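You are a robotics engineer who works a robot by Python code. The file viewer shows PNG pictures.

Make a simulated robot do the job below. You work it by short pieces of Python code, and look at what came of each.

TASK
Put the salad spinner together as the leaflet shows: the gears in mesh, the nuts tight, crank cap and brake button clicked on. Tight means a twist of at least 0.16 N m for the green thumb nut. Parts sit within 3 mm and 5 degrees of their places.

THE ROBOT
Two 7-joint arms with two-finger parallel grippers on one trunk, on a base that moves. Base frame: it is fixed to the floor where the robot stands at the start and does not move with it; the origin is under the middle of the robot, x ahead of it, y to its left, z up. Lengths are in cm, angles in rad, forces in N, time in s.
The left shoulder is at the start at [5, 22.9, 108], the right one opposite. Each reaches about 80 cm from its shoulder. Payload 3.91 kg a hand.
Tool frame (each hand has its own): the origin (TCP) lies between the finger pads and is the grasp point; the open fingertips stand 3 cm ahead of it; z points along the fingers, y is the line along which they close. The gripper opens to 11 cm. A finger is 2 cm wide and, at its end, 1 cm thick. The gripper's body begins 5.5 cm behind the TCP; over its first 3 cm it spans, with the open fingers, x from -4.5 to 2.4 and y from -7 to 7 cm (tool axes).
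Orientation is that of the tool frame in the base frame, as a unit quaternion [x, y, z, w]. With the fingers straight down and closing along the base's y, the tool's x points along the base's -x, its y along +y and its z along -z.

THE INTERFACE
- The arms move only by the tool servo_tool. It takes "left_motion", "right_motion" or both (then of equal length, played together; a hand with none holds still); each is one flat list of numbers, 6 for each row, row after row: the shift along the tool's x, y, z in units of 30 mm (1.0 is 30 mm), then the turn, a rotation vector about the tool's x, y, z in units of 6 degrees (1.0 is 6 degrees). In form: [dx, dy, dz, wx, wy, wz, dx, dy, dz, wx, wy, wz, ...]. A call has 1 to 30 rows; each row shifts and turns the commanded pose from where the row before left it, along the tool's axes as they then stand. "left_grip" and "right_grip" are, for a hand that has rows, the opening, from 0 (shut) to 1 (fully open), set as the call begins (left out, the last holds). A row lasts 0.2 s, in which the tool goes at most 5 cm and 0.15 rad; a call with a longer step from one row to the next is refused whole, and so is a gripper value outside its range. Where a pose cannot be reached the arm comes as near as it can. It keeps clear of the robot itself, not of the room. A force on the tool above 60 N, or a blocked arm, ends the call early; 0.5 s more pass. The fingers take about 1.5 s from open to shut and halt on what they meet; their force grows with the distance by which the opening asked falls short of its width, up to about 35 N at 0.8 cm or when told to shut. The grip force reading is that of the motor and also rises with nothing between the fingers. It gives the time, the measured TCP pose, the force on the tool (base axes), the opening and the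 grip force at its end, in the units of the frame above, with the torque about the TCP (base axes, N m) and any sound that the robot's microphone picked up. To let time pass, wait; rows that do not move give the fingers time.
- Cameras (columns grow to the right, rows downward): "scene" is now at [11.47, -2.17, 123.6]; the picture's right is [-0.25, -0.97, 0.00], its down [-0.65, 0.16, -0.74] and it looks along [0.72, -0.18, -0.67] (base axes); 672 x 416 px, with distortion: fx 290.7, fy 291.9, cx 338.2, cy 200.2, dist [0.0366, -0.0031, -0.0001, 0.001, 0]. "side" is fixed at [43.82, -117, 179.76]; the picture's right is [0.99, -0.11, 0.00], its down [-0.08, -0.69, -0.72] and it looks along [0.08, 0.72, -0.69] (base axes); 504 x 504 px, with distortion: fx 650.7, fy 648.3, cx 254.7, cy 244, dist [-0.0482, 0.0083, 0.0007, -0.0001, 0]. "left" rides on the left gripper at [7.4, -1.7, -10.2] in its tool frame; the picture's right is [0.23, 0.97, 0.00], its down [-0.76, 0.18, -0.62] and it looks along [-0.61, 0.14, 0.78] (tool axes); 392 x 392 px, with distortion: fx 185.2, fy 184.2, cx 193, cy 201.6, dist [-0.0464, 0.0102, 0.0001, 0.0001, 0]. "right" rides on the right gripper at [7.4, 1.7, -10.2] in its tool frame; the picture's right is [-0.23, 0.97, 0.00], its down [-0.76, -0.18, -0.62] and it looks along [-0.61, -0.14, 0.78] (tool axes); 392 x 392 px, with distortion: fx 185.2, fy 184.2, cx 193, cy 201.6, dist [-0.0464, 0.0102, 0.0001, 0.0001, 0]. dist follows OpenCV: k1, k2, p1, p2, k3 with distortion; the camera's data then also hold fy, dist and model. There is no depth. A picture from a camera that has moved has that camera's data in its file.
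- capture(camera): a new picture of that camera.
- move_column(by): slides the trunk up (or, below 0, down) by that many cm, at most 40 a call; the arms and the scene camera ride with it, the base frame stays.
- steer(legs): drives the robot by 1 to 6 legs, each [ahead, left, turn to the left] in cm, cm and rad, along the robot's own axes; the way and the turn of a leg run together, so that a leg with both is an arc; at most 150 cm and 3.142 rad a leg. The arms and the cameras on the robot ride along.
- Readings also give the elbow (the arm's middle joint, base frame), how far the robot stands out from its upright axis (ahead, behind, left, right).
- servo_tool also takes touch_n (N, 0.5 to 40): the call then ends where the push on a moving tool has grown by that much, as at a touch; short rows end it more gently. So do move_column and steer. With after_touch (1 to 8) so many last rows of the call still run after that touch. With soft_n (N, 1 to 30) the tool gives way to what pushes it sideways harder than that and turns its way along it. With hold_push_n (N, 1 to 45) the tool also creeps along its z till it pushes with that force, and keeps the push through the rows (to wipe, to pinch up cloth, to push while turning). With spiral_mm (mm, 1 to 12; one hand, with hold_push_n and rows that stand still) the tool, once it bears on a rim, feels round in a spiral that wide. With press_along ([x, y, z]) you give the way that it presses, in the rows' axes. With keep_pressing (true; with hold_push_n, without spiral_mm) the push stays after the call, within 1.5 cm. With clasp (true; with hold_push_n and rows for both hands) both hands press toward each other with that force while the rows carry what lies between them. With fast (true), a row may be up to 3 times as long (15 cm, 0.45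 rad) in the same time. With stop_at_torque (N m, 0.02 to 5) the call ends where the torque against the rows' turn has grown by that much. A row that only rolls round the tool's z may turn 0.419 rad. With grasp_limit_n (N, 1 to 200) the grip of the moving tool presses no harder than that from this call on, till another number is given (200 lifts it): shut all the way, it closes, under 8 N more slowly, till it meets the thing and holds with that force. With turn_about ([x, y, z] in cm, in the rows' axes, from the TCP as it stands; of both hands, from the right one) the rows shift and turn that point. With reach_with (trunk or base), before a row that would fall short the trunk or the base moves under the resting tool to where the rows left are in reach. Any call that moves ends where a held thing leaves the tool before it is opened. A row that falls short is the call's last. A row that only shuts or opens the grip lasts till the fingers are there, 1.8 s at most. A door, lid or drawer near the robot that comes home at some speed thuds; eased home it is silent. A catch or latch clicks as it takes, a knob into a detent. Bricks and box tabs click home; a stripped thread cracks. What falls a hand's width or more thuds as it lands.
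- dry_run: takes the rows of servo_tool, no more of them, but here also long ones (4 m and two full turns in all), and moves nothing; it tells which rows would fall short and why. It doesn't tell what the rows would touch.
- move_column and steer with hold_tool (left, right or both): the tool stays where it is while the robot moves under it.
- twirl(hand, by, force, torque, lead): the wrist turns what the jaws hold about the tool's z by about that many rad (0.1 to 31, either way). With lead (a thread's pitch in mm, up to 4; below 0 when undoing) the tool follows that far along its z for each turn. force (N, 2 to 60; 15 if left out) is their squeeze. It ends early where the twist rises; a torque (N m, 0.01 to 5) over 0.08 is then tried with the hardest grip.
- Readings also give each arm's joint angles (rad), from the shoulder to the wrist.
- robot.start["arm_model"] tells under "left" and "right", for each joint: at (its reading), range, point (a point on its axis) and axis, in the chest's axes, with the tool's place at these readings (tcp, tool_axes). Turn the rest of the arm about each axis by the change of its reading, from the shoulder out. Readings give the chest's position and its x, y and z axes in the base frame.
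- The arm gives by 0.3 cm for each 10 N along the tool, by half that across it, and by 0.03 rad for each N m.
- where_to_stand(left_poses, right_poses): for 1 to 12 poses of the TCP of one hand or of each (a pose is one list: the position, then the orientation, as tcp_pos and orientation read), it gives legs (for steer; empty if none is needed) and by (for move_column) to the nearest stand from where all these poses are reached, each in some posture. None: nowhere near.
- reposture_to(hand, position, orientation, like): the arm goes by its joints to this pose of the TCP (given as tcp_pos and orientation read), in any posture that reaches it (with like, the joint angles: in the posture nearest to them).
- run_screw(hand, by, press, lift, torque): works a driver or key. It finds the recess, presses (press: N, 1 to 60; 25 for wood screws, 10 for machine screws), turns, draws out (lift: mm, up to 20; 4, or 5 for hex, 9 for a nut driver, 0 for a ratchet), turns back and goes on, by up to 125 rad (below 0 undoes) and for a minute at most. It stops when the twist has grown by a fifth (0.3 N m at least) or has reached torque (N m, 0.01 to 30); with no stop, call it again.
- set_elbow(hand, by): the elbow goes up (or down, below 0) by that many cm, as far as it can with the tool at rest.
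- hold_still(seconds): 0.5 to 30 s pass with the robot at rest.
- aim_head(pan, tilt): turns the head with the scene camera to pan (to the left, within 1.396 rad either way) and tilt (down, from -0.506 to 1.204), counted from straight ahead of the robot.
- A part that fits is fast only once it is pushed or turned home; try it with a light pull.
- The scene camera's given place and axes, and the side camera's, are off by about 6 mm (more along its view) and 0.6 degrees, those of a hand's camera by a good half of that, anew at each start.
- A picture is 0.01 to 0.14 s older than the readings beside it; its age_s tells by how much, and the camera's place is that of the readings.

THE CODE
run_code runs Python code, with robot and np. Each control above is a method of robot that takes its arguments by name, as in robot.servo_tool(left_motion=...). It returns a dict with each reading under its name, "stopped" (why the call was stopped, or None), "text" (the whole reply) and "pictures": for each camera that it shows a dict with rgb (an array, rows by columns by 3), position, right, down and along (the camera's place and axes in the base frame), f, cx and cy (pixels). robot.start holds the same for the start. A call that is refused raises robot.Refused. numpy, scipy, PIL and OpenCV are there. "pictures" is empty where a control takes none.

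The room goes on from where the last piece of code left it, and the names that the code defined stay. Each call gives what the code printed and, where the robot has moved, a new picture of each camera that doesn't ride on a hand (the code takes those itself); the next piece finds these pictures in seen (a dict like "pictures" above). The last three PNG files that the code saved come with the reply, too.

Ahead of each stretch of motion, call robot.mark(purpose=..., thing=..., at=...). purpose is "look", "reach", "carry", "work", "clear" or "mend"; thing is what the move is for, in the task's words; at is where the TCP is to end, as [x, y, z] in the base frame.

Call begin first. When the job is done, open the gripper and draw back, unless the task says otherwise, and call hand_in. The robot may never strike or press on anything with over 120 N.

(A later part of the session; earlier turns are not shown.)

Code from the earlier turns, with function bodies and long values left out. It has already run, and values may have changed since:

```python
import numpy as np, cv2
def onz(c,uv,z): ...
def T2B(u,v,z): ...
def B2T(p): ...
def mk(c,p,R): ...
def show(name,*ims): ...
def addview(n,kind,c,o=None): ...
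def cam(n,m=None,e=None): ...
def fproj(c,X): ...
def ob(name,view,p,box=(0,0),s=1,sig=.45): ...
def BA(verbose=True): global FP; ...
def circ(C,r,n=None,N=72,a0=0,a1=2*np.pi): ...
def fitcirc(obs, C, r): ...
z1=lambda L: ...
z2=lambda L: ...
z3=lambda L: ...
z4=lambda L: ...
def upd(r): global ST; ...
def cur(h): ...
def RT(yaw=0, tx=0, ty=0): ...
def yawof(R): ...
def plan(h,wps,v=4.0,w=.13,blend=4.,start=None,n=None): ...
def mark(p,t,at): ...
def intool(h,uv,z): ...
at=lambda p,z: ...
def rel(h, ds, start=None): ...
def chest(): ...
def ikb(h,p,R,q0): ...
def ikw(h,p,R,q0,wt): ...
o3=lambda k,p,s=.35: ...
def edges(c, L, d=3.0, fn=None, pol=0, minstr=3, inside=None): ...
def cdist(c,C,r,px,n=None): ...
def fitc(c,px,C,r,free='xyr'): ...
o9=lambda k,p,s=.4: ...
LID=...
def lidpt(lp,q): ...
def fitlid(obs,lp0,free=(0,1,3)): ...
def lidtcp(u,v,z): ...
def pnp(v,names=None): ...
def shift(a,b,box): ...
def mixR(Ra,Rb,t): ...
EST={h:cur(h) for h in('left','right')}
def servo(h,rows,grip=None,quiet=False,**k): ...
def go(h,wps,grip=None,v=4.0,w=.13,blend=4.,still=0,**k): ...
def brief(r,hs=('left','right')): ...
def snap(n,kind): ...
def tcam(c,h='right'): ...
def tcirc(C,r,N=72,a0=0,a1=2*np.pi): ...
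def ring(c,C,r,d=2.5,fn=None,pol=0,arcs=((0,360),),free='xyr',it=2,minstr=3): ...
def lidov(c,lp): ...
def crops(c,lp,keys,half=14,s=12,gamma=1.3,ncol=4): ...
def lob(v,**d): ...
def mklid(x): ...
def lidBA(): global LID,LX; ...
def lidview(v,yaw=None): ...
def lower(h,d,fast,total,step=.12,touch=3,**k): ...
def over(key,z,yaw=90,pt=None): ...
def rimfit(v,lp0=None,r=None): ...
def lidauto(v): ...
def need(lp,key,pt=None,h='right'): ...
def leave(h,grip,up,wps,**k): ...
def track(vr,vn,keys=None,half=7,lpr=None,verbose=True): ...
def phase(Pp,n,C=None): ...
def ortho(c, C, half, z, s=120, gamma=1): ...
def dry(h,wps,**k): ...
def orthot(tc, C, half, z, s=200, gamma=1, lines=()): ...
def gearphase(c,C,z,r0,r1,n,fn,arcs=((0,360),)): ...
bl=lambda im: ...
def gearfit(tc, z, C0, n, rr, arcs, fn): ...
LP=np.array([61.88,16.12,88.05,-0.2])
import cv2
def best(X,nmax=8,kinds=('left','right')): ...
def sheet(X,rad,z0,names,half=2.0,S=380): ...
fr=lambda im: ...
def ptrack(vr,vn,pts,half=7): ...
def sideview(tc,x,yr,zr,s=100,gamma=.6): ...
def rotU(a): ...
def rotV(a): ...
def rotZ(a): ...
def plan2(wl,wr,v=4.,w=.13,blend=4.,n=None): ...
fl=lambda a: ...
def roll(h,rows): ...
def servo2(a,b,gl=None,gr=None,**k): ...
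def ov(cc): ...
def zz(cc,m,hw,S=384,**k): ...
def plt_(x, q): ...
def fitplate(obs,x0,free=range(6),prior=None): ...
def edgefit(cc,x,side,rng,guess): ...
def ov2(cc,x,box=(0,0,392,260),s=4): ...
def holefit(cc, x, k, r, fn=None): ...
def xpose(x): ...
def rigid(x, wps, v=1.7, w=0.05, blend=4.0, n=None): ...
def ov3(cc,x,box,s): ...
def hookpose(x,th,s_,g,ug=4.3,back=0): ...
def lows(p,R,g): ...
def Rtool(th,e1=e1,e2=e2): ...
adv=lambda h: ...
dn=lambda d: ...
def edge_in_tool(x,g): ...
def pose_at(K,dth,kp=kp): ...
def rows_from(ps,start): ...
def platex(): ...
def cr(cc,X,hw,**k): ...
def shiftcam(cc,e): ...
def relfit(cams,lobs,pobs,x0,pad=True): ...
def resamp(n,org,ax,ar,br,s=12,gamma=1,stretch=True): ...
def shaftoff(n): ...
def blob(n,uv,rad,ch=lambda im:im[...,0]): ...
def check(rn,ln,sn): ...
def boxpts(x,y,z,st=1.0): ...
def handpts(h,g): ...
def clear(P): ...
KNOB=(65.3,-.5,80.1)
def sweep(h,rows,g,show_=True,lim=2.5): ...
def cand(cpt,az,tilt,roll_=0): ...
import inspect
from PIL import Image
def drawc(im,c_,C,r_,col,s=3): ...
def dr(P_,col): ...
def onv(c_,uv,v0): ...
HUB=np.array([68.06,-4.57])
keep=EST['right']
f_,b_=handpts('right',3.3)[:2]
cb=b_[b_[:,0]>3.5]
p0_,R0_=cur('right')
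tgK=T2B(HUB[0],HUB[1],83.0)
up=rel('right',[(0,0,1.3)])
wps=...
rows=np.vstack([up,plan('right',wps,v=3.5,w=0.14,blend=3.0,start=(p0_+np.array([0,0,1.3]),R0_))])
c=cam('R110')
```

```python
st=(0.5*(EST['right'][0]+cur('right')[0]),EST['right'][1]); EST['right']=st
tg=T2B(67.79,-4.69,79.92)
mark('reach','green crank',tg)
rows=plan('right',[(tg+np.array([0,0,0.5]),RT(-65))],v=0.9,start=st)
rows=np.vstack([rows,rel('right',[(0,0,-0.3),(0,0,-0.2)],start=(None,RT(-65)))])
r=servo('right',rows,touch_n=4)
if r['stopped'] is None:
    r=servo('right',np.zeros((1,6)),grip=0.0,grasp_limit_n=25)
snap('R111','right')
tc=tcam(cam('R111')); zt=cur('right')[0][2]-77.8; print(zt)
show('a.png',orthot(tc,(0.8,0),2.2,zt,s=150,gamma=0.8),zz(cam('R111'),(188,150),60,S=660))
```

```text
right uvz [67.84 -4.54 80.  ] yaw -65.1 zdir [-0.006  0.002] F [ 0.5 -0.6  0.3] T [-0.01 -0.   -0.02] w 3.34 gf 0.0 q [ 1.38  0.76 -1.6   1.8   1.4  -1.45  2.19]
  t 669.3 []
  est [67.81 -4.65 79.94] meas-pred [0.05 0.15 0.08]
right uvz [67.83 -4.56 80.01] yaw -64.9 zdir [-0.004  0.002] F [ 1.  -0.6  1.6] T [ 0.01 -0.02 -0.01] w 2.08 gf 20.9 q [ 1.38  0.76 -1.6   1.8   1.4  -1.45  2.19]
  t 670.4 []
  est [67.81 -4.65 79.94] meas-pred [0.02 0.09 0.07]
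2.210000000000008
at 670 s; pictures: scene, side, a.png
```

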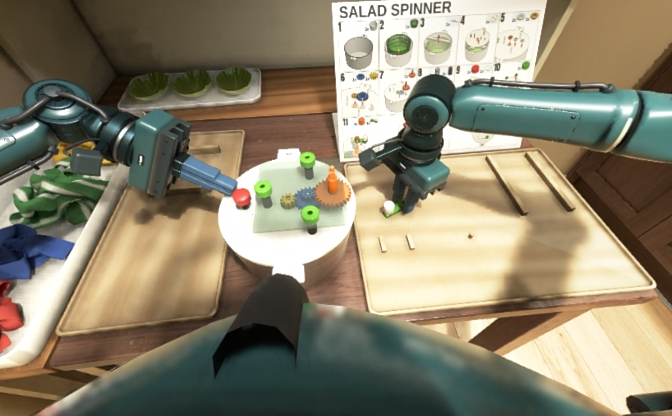

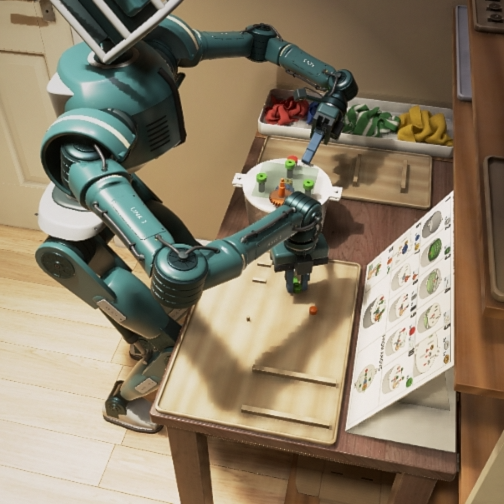

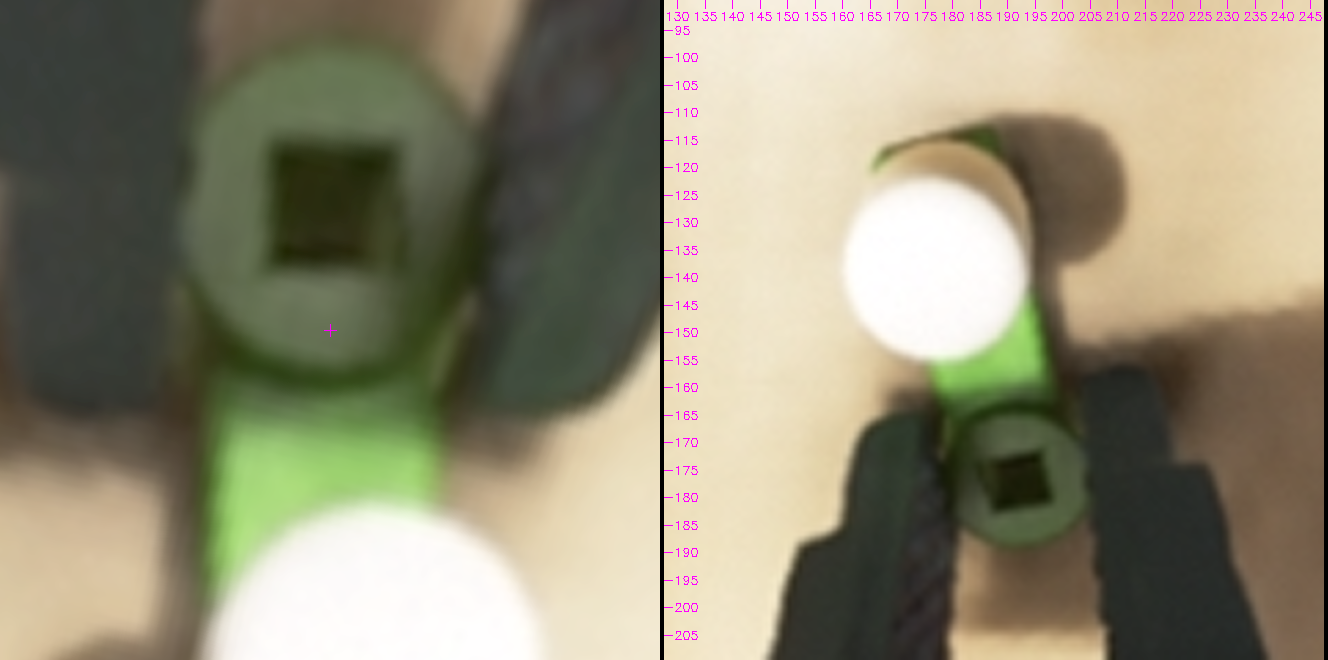

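```python
part_t=np.array([-0.03,-0.03,3.43])
tg=over('pinO',94.83+0.45+3.43,88.5); pt=B2T(tg[0]); print(pt)
st=(0.5*(EST['right'][0]+cur('right')[0]),EST['right'][1]); EST['right']=st
p0_=st[0]
wps=[(p0_+np.array([0,0,3.0]),RT(-65)),(T2B(66.0,-2.0,96.0),RT(30)),(T2B(63.0,5.5,99.9),RT(75)),(T2B(pt[0],pt[1],99.8),RT(88.5))]
rows=plan('right',wps,v=3.5,w=0.14,blend=3.0,start=st)
rows=np.vstack([rows,rel('right',[(0,0,-0.55),(0,0,-0.35),(0,0,-(99.8-0.9-pt[2]))],start=(None,RT(88.5)))])
KN0=KNOB; KNOB=(200,200,0)
sweep('right',rows,2.1,lim=2.2)
print(robot.dry_run(right_motion=fl(rows))['text'][:400])
```

```text
[61.826  9.532 98.71 ]
0 [67.8 -4.6 81.7] fingers {'tray': 2.1} body {'plate': 1.5}
1 [67.7 -4.4 83.7] fingers {} body {'plate': 3.0}
2 [67.6 -4.3 84.6] fingers {} body {}
3 [67.4 -4.1 85.6] fingers {} body {'shaft': 2.9}
4 [67.3 -3.9 86.7] fingers {} body {}
5 [67.2 -3.6 87.8] fingers {} body {}
6 [67.  -3.4 88.8] fingers {} body {}
7 [66.9 -3.2 89.9] fingers {} body {}
8 [66.7 -3.  91. ] fingers {} body {}
9 [66.6 -2.8 92. ] fingers {} body {}
10 [66.4 -2.6 93.1] fingers {} body {}
11 [66.2 -2.3 94.1] fingers {} body {}
12 [66.  -1.9 95. ] fingers {} body {}
13 [65.8 -1.3 95.9] fingers {} body {}
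14 [65.3 -0.3 96.8] fingers {} body {}
15 [64.8  0.9 97.5] fingers {} body {}
16 [64.3  2.2 98.2] fingers {} body {}
17 [63.8  3.5 98.8] fingers {} body {}
18 [63.3  4.7 99.4] fingers {} body {}
19 [62.7  6.5 99.8] fingers {} body {}
20 [62.1  8.6 99.8] fingers {'shaft': 2.0} body {}
21 [61.8  9.5 99.8] fingers {'shaft': 2.0} body {}
22 [61.8  9.5 99.3] fingers {'shaft': 1.4} body {}
23 [61.8  9.5 98.9] fingers {'shaft': 1.1} body {}
24 [61.8  9.5 98.7] fingers {'shaft': 0.9} body {}
every row is in reach
at 670 s; pictures: scene, side
```

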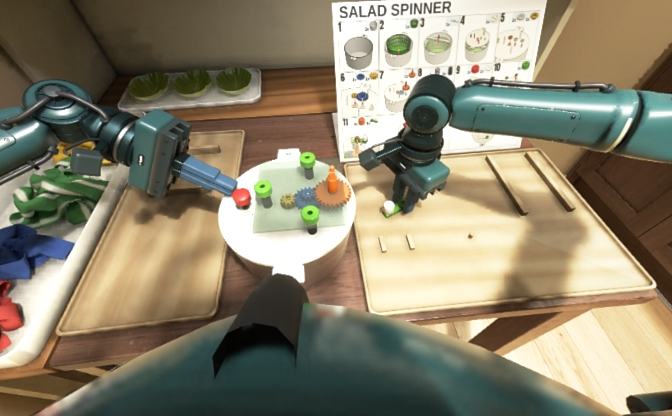

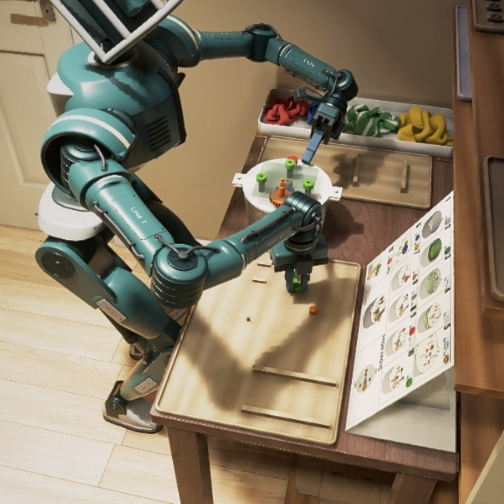

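```python
mark('carry','green crank',tg[0])
r=servo('right',rows)
snap('R112','right'); snap('L49','left'); c=cam('R112'); cl=cam('L49')
show('a.png',crops(c,LP,['postLtip','postNtip','postFtip','shafttip']))
Image.fromarray(cv2.resize(c['rgb'],None,fx=2.5,fy=2.5,interpolation=cv2.INTER_CUBIC)).save('r.png')
m=fproj(cl,lidpt(LP,LID['shafttip'])); print(m)
show('b.png',zz(cl,(m[0]-2,m[1]),26,S=700),zz(c,(190,165),35,S=700))
```

```text
right uvz [61.86  9.53 98.56] yaw 88.7 zdir [-0.     0.003] F [ 0.3  0.2 -0.7] T [0.01 0.01 0.01] w 2.08 gf 20.9 q [ 1.72  0.4  -1.43  1.85  1.76 -1.72 -0.07]
  t 675.9 []
  est [61.84  9.53 98.67] meas-pred [ 0.04 -0.01 -0.15]
[86.93  96.687]
at 676 s; pictures: scene, side, a.png, r.png, b.png
```

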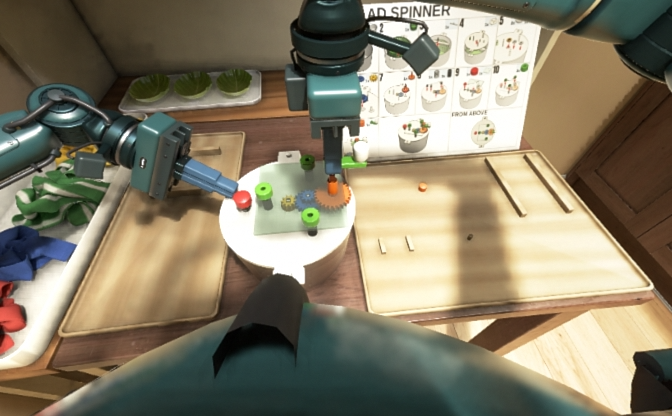

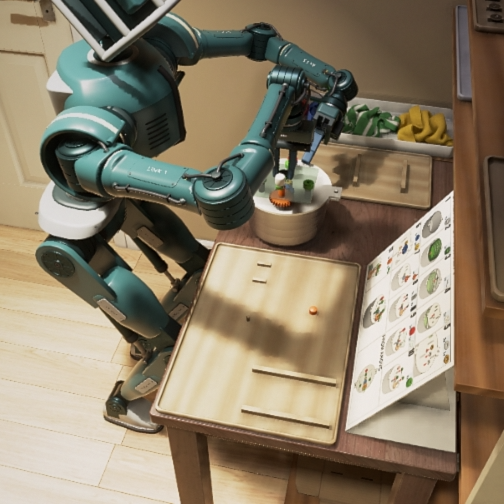

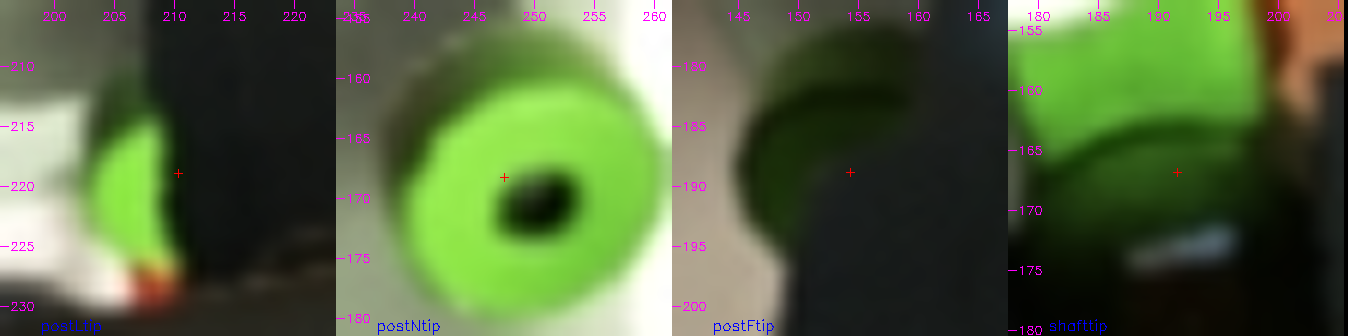

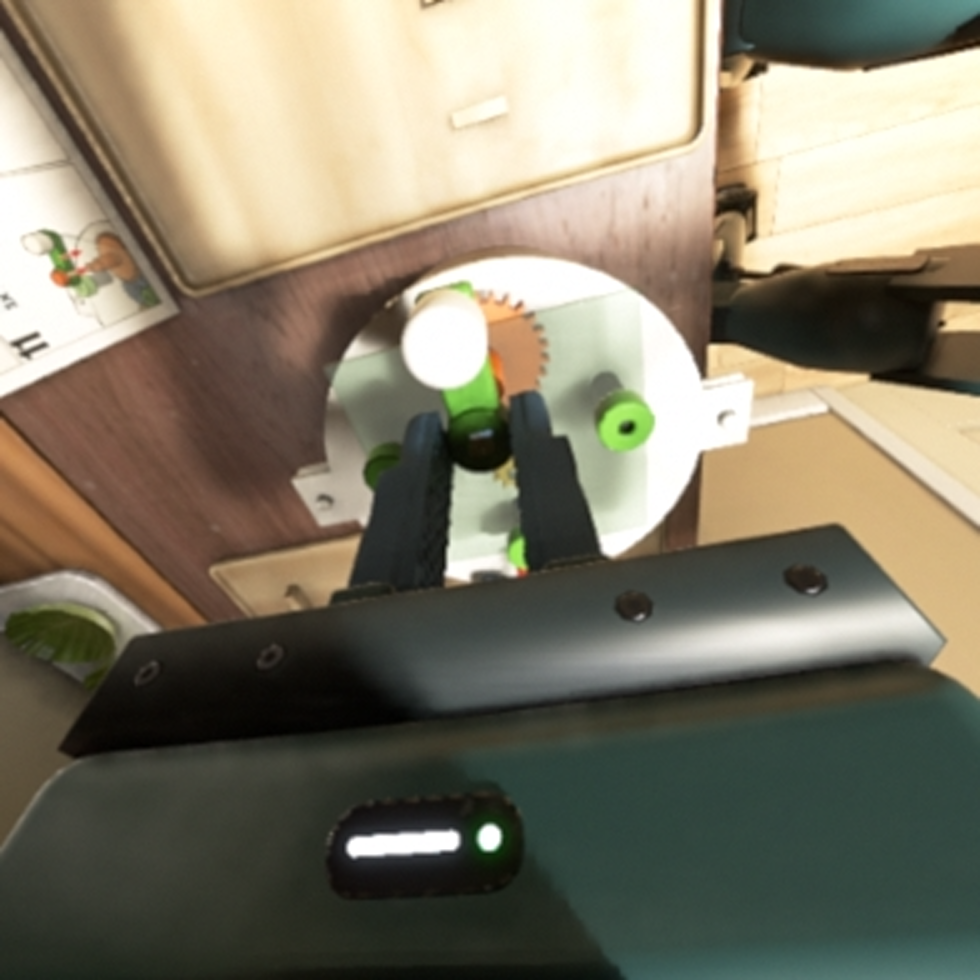

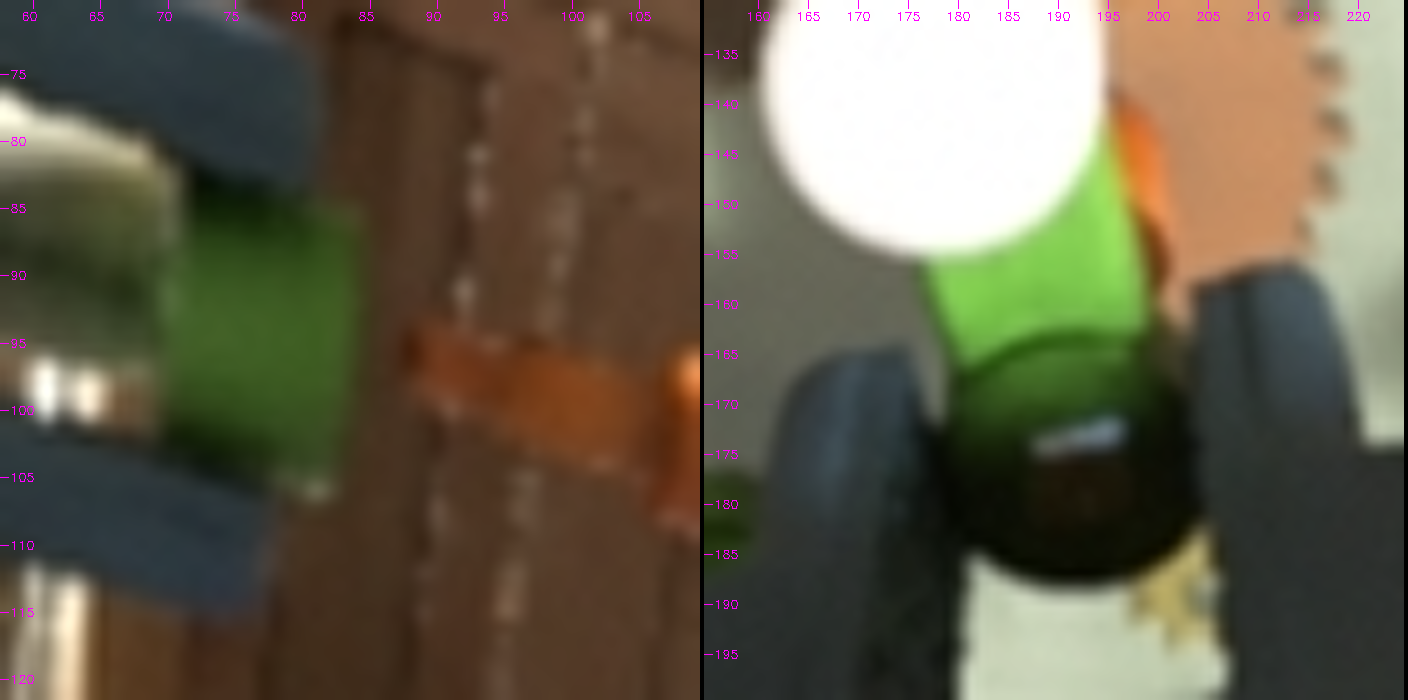

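```python
def patch(n_,uv,z_):
    return B2T(onz(cam(n_),uv,z_))
ims=[]
pN=B2T(lidpt(LP,LID['postN'])); pLn=B2T(lidpt(LP,LID['lugN'])); pLf=B2T(lidpt(LP,LID['lugF']))
row1=[ortho(cam(n_),(pN[0],pN[1]),1.5,91.97,s=100) for n_ in ('R106','R107','R112')]
row2=[ortho(cam(n_),(pLn[0],pLn[1]),1.5,88.3,s=100) for n_ in ('R106','R90','R112')]
row3=[ortho(cam(n_),(pLf[0],pLf[1]),1.5,88.3,s=100) for n_ in ('R106','R99','R112')]
Image.fromarray(np.vstack([np.hstack(r_) for r_ in (row1,row2,row3)])).save('a.png')
print(B2T(cur('right')[0]+cur('right')[1]@part_t), B2T(lidpt(LP,LID['pinO'])))
cs=seen['scene']; snap('S33','scene')
show('b.png',zz(cam('S33'),(336,175),22,S=700))
```

```text
[61.894  9.566 95.13 ] [61.857  9.561 88.05 ]
at 676 s; pictures: a.png, b.png
```

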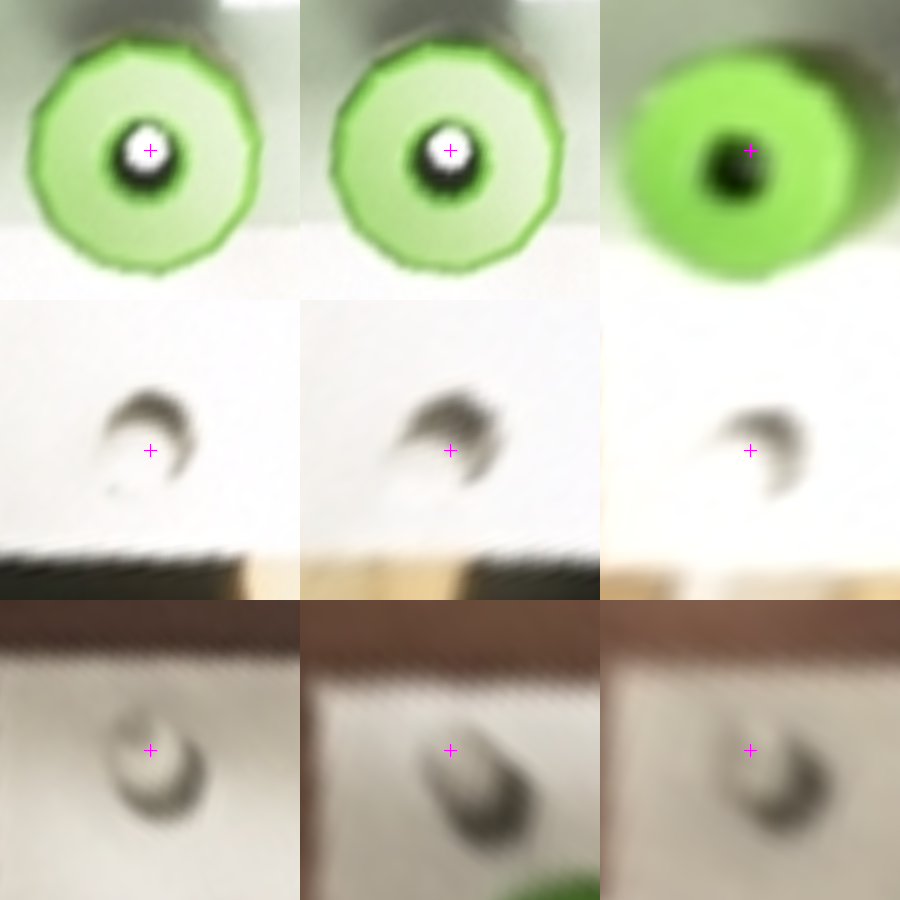

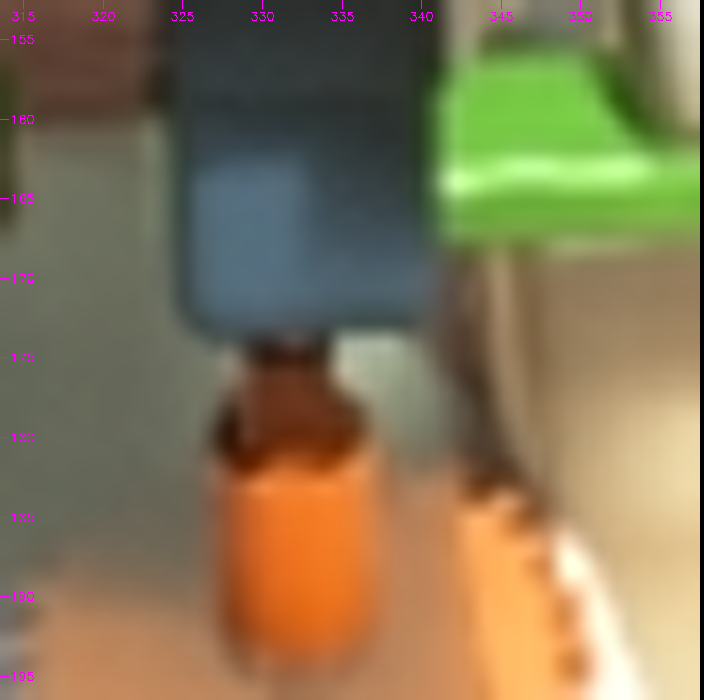

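```python
mark('carry','green crank',T2B(61.71,9.54,96.2))
rows=rel('right',[(-0.09,0.0,-0.05),(-0.05,0.0,-0.1)]+[(0,0,-0.12)]*22,start=EST['right'])
r=servo('right',rows,touch_n=3.5)
print(r['stopped'])
snap('R113','right'); snap('L50','left')
show('a.png',zz(cam('R113'),(190,165),35,S=600),zz(cam('L50'),(95,98),26,S=600))
```

```text
right uvz [61.76  9.41 96.19] yaw 88.7 zdir [-0.     0.003] F [-0.6 -0.5  0.7] T [-0.01  0.01 -0.01] w 2.08 gf 21.1 q [ 1.68  0.41 -1.46  1.88  1.71 -1.68 -0.06]
  t 681.2 ["stopped in row 24 (right hand): the force on the tool changed by as much as was asked; the commanded pose now lies on the row's line, as far along as the tool got"]
  est [61.76  9.41 96.19] meas-pred [ 0.06 -0.12  0.32]
stopped in row 24 (right hand): the force on the tool changed by as much as was asked; the commanded pose now lies on the row's line, as far along as the tool got
at 681 s; pictures: scene, side, a.png
```

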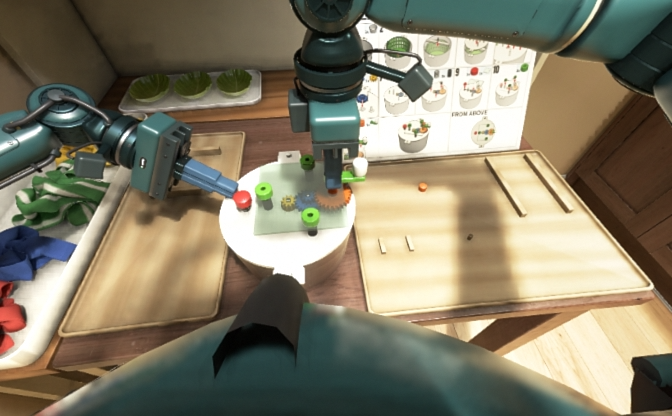

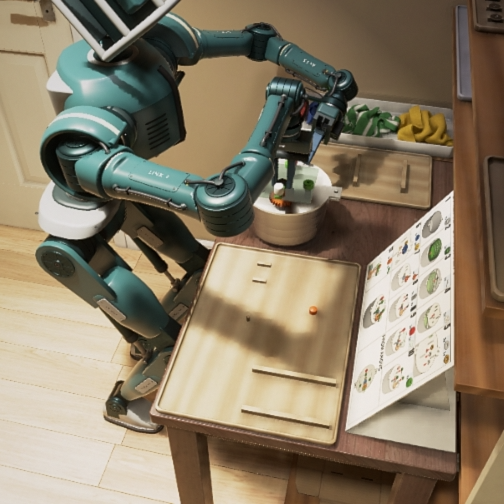

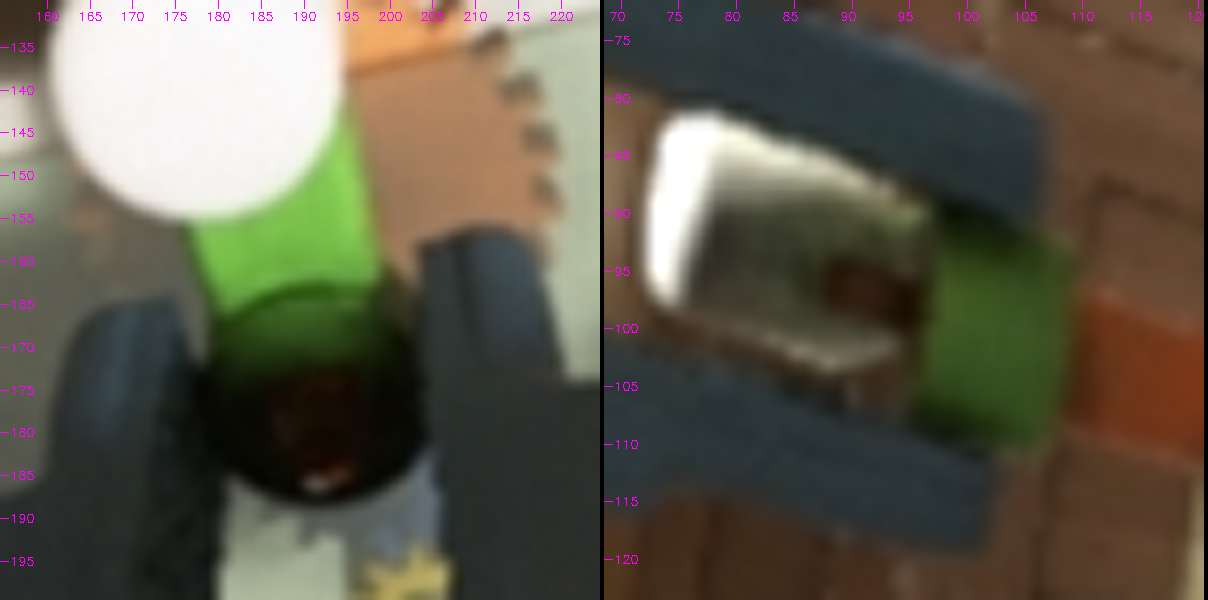

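```python
p0_,R0_=cur('right'); EST['right']=(p0_,R0_)
SHAFT=B2T(p0_+R0_@part_t); print(SHAFT)
KNOB=(SHAFT[0]-0.1,SHAFT[1]-3.66,96.3)
tgP=T2B(72.3,-10.0,82.4)
wps=[(p0_+np.array([0,0,4.3]),R0_),(T2B(67.0,4.0,99.8),RT(90)),(T2B(72.0,-9.0,86.5),RT(90)),(tgP,RT(90))]
rows=plan('right',wps,v=3.5,blend=2.5)
sweep('right',rows,3.0,lim=2.2)
```

```text
[61.786  9.446 92.76 ]
0 [61.8  9.4 97.9] fingers {'shaft': 0.7, 'knob': 2.0} body {}
1 [ 63.1   8.1 100.3] fingers {'knob': 1.0} body {}
2 [ 65.5   5.6 100. ] fingers {'knob': 0.8} body {}
3 [67.3  3.  98.7] fingers {} body {}
4 [68.3  0.6 96.4] fingers {} body {}
5 [69.2 -1.7 94. ] fingers {} body {}
6 [70.1 -4.  91.6] fingers {} body {}
7 [71.  -6.4 89.2] fingers {} body {}
8 [71.8 -8.6 86.6] fingers {} body {}
9 [72.2 -9.7 83.7] fingers {} body {}
10 [ 72.3 -10.   82.4] fingers {} body {}
at 681 s; pictures: none, as the robot has not moved
```

```python
wps=[(p0_+np.array([0,0,4.9]),R0_),(T2B(67.3,4.0,100.4),RT(90)),(T2B(72.0,-9.0,86.5),RT(90)),(tgP,RT(90))]
rows=plan('right',wps,v=3.2,blend=2.5)
sweep('right',rows,3.0,lim=1.8)
mark('clear','green crank',p0_+np.array([0,0,4.9]))
r=servo('right',np.zeros((1,6)),grip=3.0)
mark('reach','orange crank cap',tgP)
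r=servo('right',rows)
snap('R114','right'); snap('L51','left'); c=cam('R114')
show('a.png',ortho(c,(72.3,-10.0),2,77.58,s=150),zz(c,(192,160),25,S=600),zz(cam('L51'),(97,98),30,S=600))
```

```text
0 [61.8  9.4 97.7] fingers {'shaft': 0.7} body {}
1 [ 62.2   8.9 100.5] fingers {} body {}
2 [ 64.3   6.9 100.8] fingers {'knob': 1.5} body {}
3 [ 66.4   4.8 100.4] fingers {'knob': 1.6} body {}
4 [67.8  2.7 99. ] fingers {} body {}
5 [68.5  0.7 96.9] fingers {} body {}
6 [69.2 -1.3 94.8] fingers {} body {}
7 [69.9 -3.2 92.6] fingers {} body {}
8 [70.6 -5.2 90.5] fingers {} body {}
9 [71.3 -7.2 88.4] fingers {} body {}
10 [72.  -8.9 86.1] fingers {} body {}
11 [72.2 -9.7 83.6] fingers {} body {}
12 [ 72.3 -10.   82.4] fingers {} body {}
right uvz [61.76  9.44 96.23] yaw 88.7 zdir [-0.001 -0.002] F [-0.1 -1.6  0.3] T [ 0.01  0.01 -0.03] w 2.96 gf 0.1 q [ 1.68  0.41 -1.46  1.88  1.71 -1.69 -0.06]
  t 681.9 []
  est [61.76  9.41 96.19] meas-pred [-0.    0.03  0.04]
right uvz [72.34 -9.98 82.49] yaw 89.8 zdir [-0.    -0.007] F [-0.5  0.5  0.4] T [ 0.01  0.01 -0.02] w 2.96 gf 0.1 q [ 1.4   0.81 -1.54  1.63  1.44 -1.48 -0.74]
  t 684.8 []
  est [72.31 -9.99 82.43] meas-pred [0.04 0.02 0.09]
at 685 s; pictures: scene, side, a.png
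```

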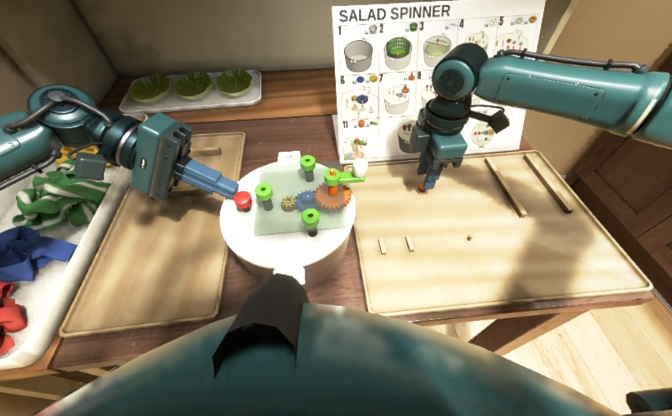

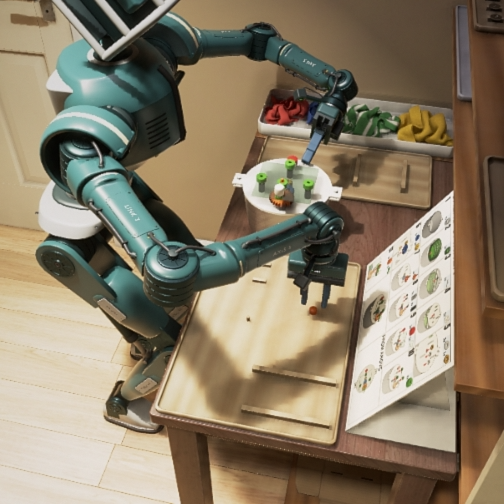

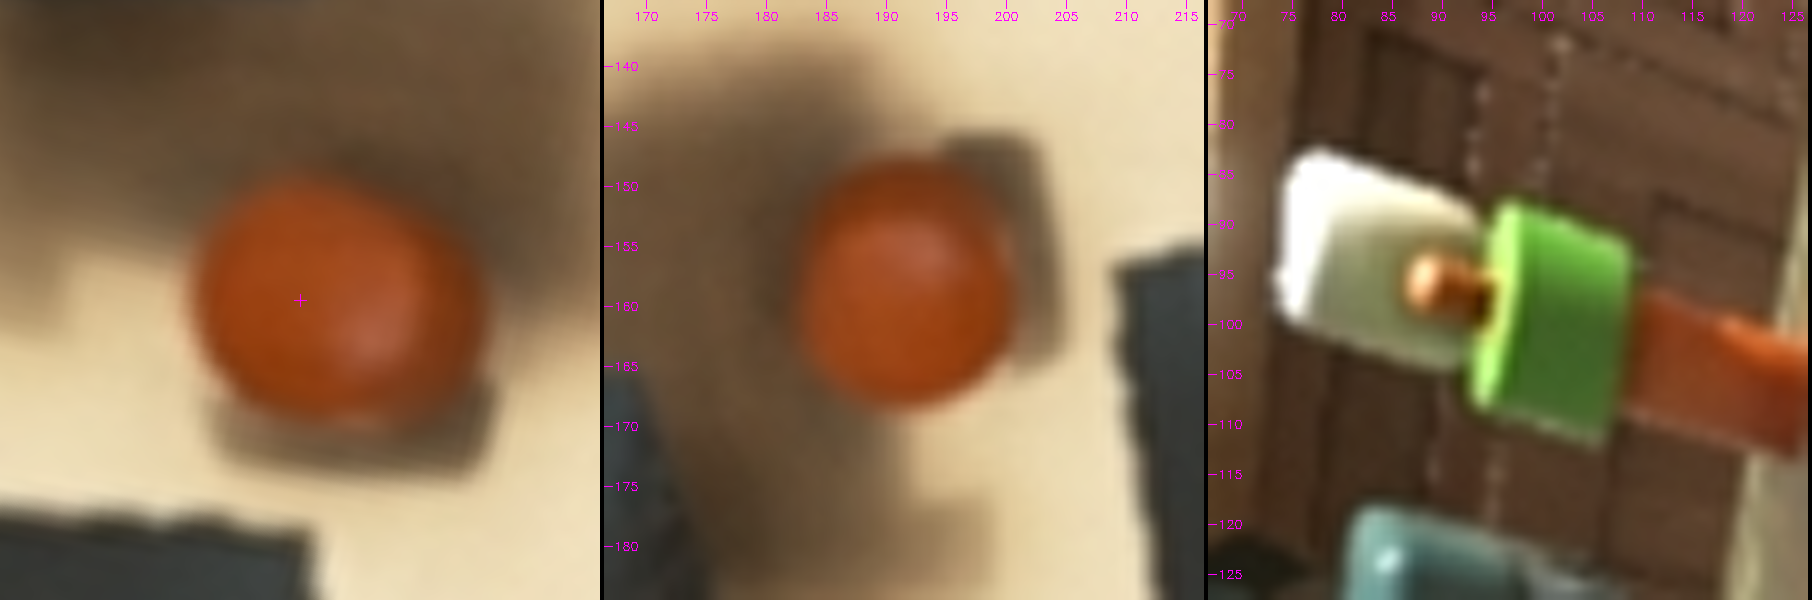

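```python
st=(0.5*(EST['right'][0]+cur('right')[0]),EST['right'][1]); EST['right']=st
tg=T2B(72.32,-10.04,79.80)
mark('reach','orange crank cap',tg)
rows=plan('right',[(tg+np.array([0,0,0.5]),RT(90))],v=0.8,start=st)
rows=np.vstack([rows,rel('right',[(0,0,-0.3),(0,0,-0.2)],start=(None,RT(90)))])
r=servo('right',rows,touch_n=4,grip=2.6)
if r['stopped'] is None:
    r=servo('right',np.zeros((1,6)),grip=0.0,grasp_limit_n=200)
snap('R115','right')
tc=tcam(cam('R115')); zt=cur('right')[0][2]-77.58; print(zt)
show('a.png',orthot(tc,(0,0),1.6,zt,s=200,gamma=0.8),orthot(tc,(0,0),1.6,zt+1.0,s=200,gamma=0.8),zz(cam('R115'),(190,172),30,S=640))
```

```text
right uvz [ 72.36 -10.02  79.93] yaw 89.8 zdir [-0.    -0.007] F [-0.1 -0.1 -0.5] T [-0.    0.01  0.01] w 2.57 gf 0.0 q [ 1.36  0.8  -1.58  1.61  1.42 -1.42 -0.74]
  t 686.5 []
  est [ 72.33 -10.03  79.84] meas-pred [0.04 0.02 0.13]
right uvz [ 72.31 -10.03  79.91] yaw 90.1 zdir [ 0.003 -0.002] F [-0.4  0.8 -0.4] T [-0.02 -0.01  0.05] w 1.5 gf 34.6 q [ 1.36  0.8  -1.58  1.61  1.42 -1.42 -0.74]
  t 687.0 []
  est [ 72.33 -10.03  79.84] meas-pred [-0.02 -0.    0.07]
2.3299999999999983
at 687 s; pictures: scene, side, a.png
```

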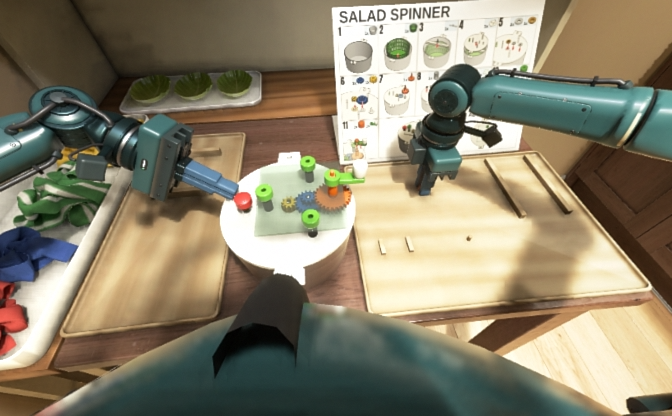

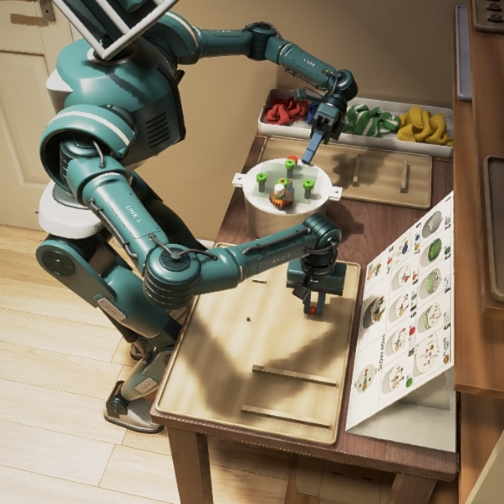

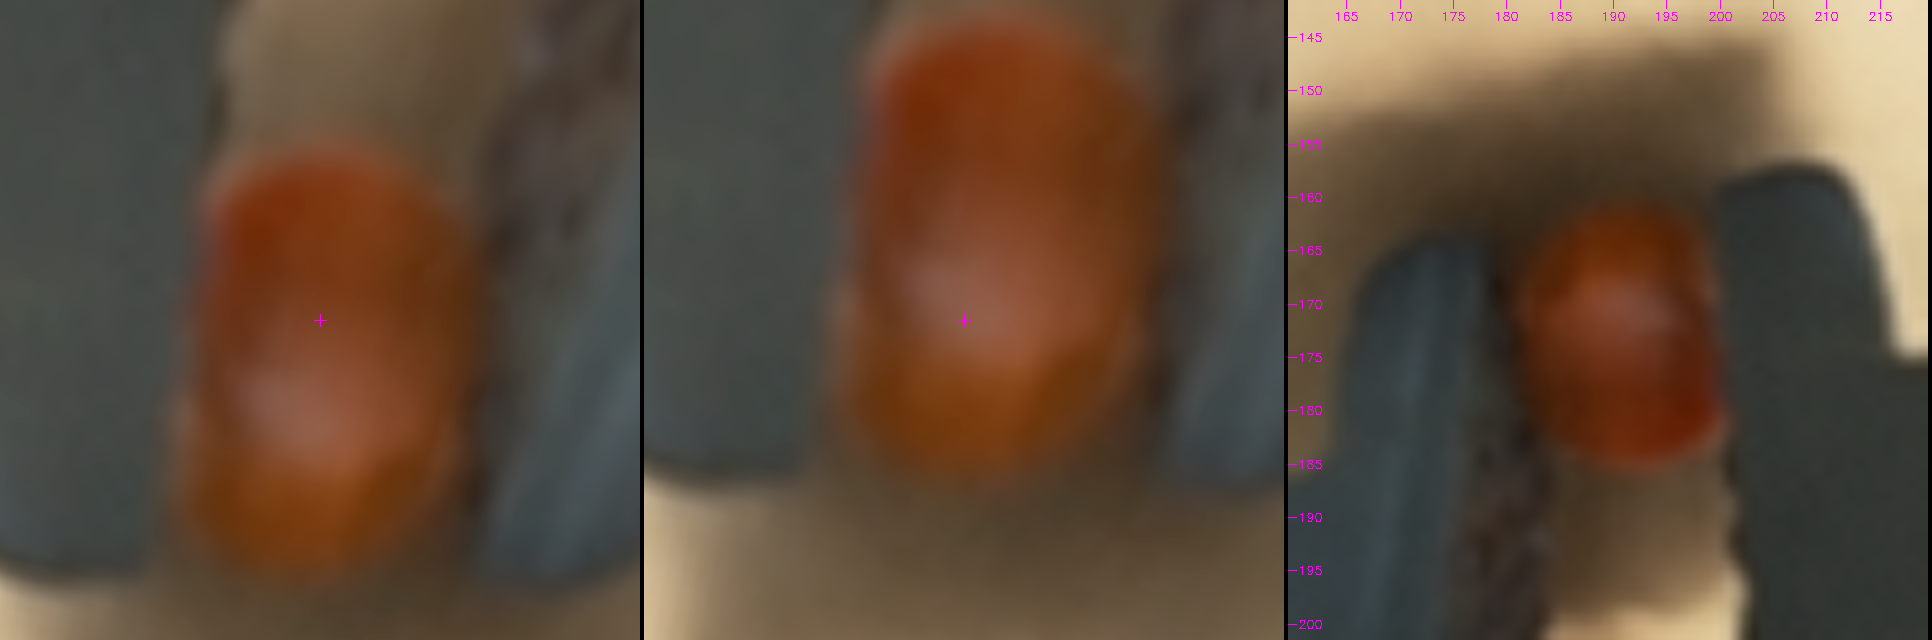

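```python
part_t=np.array([0.0,-0.02,3.33])
Rt_=RT(90); ptg=T2B(SHAFT[0]-0.02,SHAFT[1]+0.04,94.83+0.45)-Rt_@part_t; pt=B2T(ptg); print(pt)
st=(0.5*(EST['right'][0]+cur('right')[0]),EST['right'][1]); EST['right']=st
p0_=st[0]
wps=[(p0_+np.array([0,0,3.0]),RT(90)),(T2B(69.5,2.5,96.5),RT(90)),(T2B(66.5,8.0,99.7),RT(90)),(T2B(pt[0],pt[1],99.7),RT(90))]
rows=plan('right',wps,v=3.5,blend=3.0,start=st)
rows=np.vstack([rows,rel('right',[(0,0,-0.55),(0,0,-0.35),(0,0,-(99.7-0.9-pt[2]))],start=(None,RT(90)))])
sweep('right',rows,1.5,lim=2.2)
```

```text
[61.746  9.486 98.61 ]
0 [ 72.3 -10.   81.6] fingers {'tray': 2.0} body {}
1 [72.  -8.5 84.5] fingers {} body {}
2 [71.5 -6.3 87. ] fingers {} body {}
3 [71.  -4.  89.4] fingers {} body {}
4 [70.5 -1.7 91.9] fingers {} body {}
5 [69.9  0.5 94.4] fingers {} body {}
6 [69.1  2.9 96.6] fingers {} body {}
7 [67.8  5.5 98.3] fingers {} body {}
8 [65.8  7.9 99.5] fingers {'knob': 1.6} body {}
9 [63.   9.1 99.7] fingers {'shaft': 1.9, 'knob': 1.4} body {}
10 [61.7  9.5 99.7] fingers {'shaft': 1.9, 'knob': 1.8} body {}
11 [61.7  9.5 99.2] fingers {'shaft': 1.3, 'knob': 1.8} body {}
12 [61.7  9.5 98.8] fingers {'shaft': 1.0, 'knob': 1.8} body {}
13 [61.7  9.5 98.6] fingers {'shaft': 0.8, 'knob': 1.8} body {}
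at 687 s; pictures: none, as the robot has not moved
```

```python
mark('carry','orange crank cap',ptg)
r=servo('right',rows)
snap('R116','right'); snap('L52','left'); c=cam('R116'); cl=cam('L52')
show('b.png',zz(cl,(86,96),20,S=700),zz(c,(190,160),30,S=700))
tc=tcam(c); zc=cur('right')[0][2]
ci=lambda r_:np.c_[r_*np.cos(np.linspace(0,6.3,50)),r_*np.sin(np.linspace(0,6.3,50))]
show('a.png',orthot(tc,(0,0),2.0,zc-93.98,s=160,gamma=0.6,lines=[ci(1.05)]),orthot(tc,(0,0),2.0,3.33,s=160,gamma=0.6,lines=[ci(0.79)]))
```

```text
right uvz [61.66  9.53 98.64] yaw 90.1 zdir [ 0.003 -0.002] F [-0.   0.4 -0.6] T [ 0.    0.   -0.02] w 1.49 gf 35.2 q [ 1.7   0.4  -1.41  1.86  1.75 -1.74 -0.08]
  t 690.3 []
  est [61.72  9.5  98.62] meas-pred [-0.08  0.05  0.03]
at 690 s; pictures: scene, side, b.png, a.png
```

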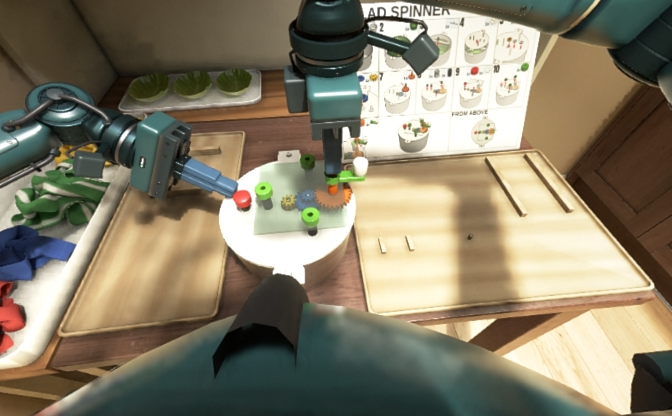

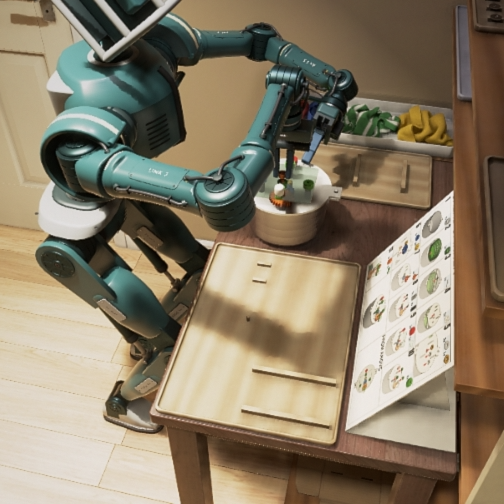

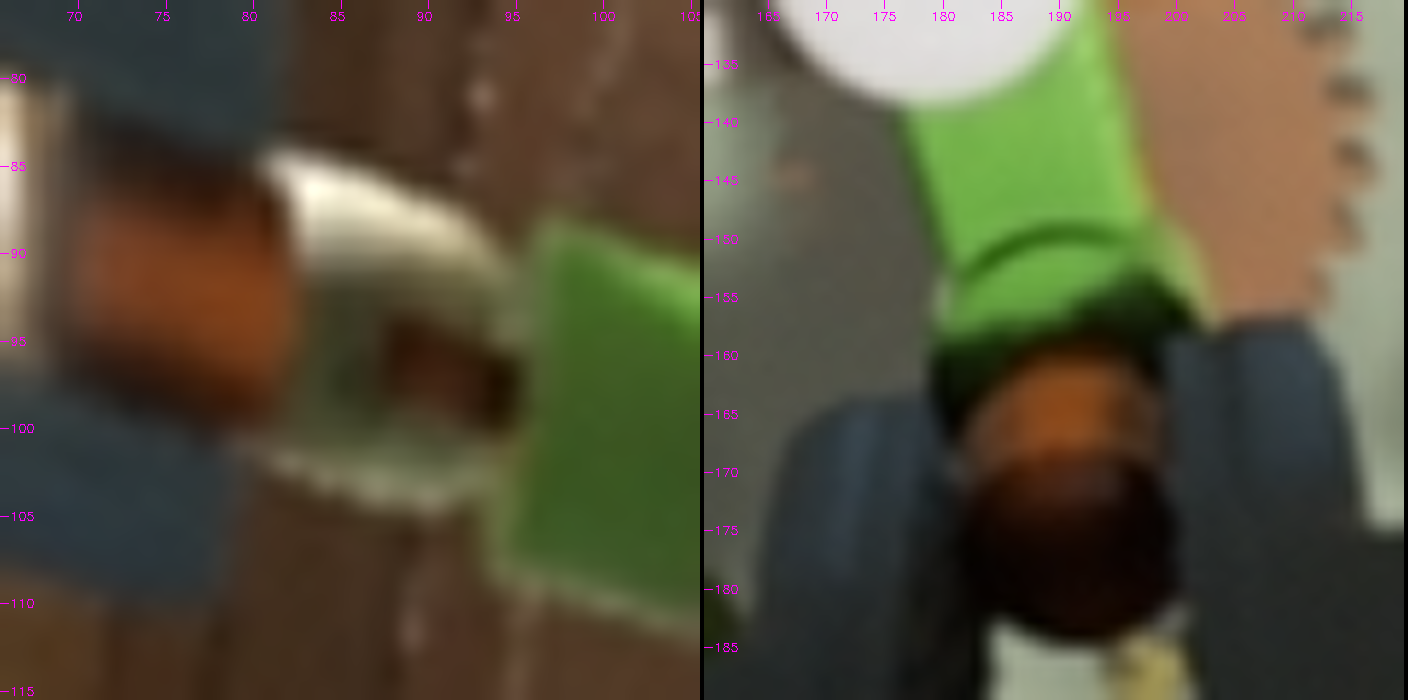

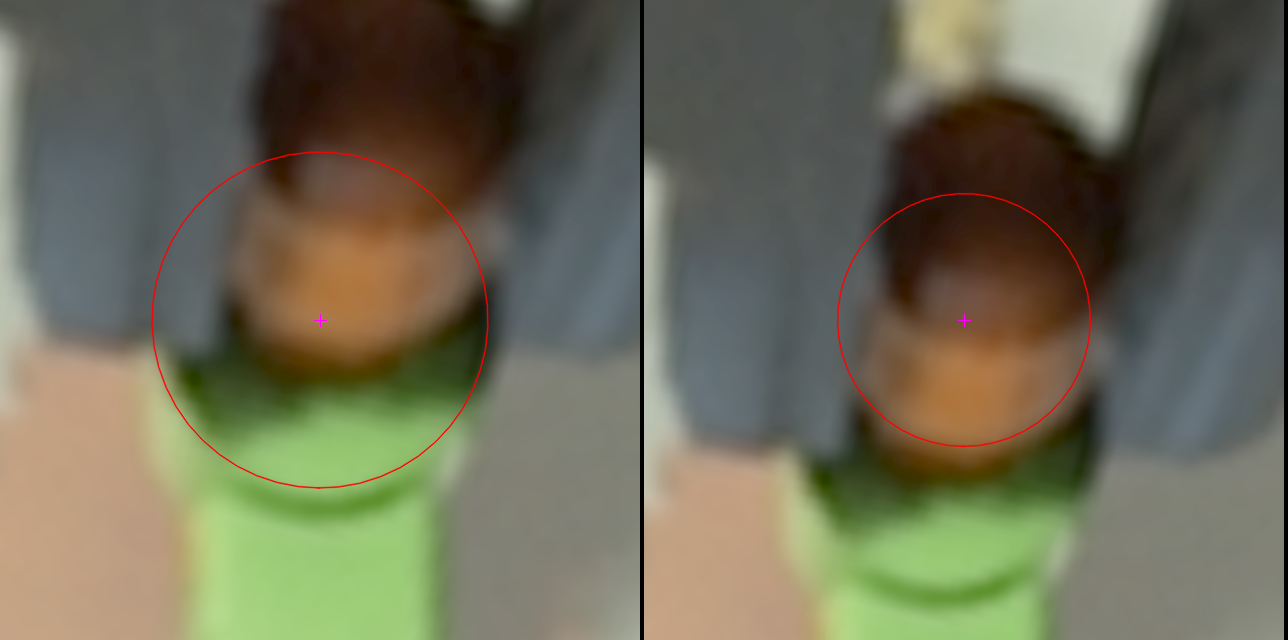

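```python
mark('carry','orange crank cap',T2B(61.72,9.5,97.3))
rows=rel('right',[(0,0,-0.15)]*2+[(0,0,-0.1)]*12,start=EST['right'])
r=servo('right',rows,touch_n=4)
print(r['stopped']); print([l_ for l_ in r['text'].split('\n') if ('sound' in l_ or 'heard' in l_)])
snap('R117','right'); snap('L53','left')
show('b.png',zz(cam('L53'),(90,96),20,S=700),zz(cam('R117'),(190,165),30,S=700))
```

```text
right uvz [61.77  9.57 97.87] yaw 90.1 zdir [ 0.003 -0.002] F [ 0.4 -0.1  0.3] T [ 0.02  0.03 -0.02] w 1.49 gf 34.9 q [ 1.69  0.4  -1.42  1.87  1.73 -1.73 -0.08]
  t 692.7 ["stopped in row 10 (right hand): the force on the tool changed by as much as was asked; the commanded pose now lies on the row's line, as far along as the tool got"]
  est [61.77  9.57 97.87] meas-pred [0.05 0.06 0.75]
stopped in row 10 (right hand): the force on the tool changed by as much as was asked; the commanded pose now lies on the row's line, as far along as the tool got
[]
at 693 s; pictures: scene, side, b.png
```

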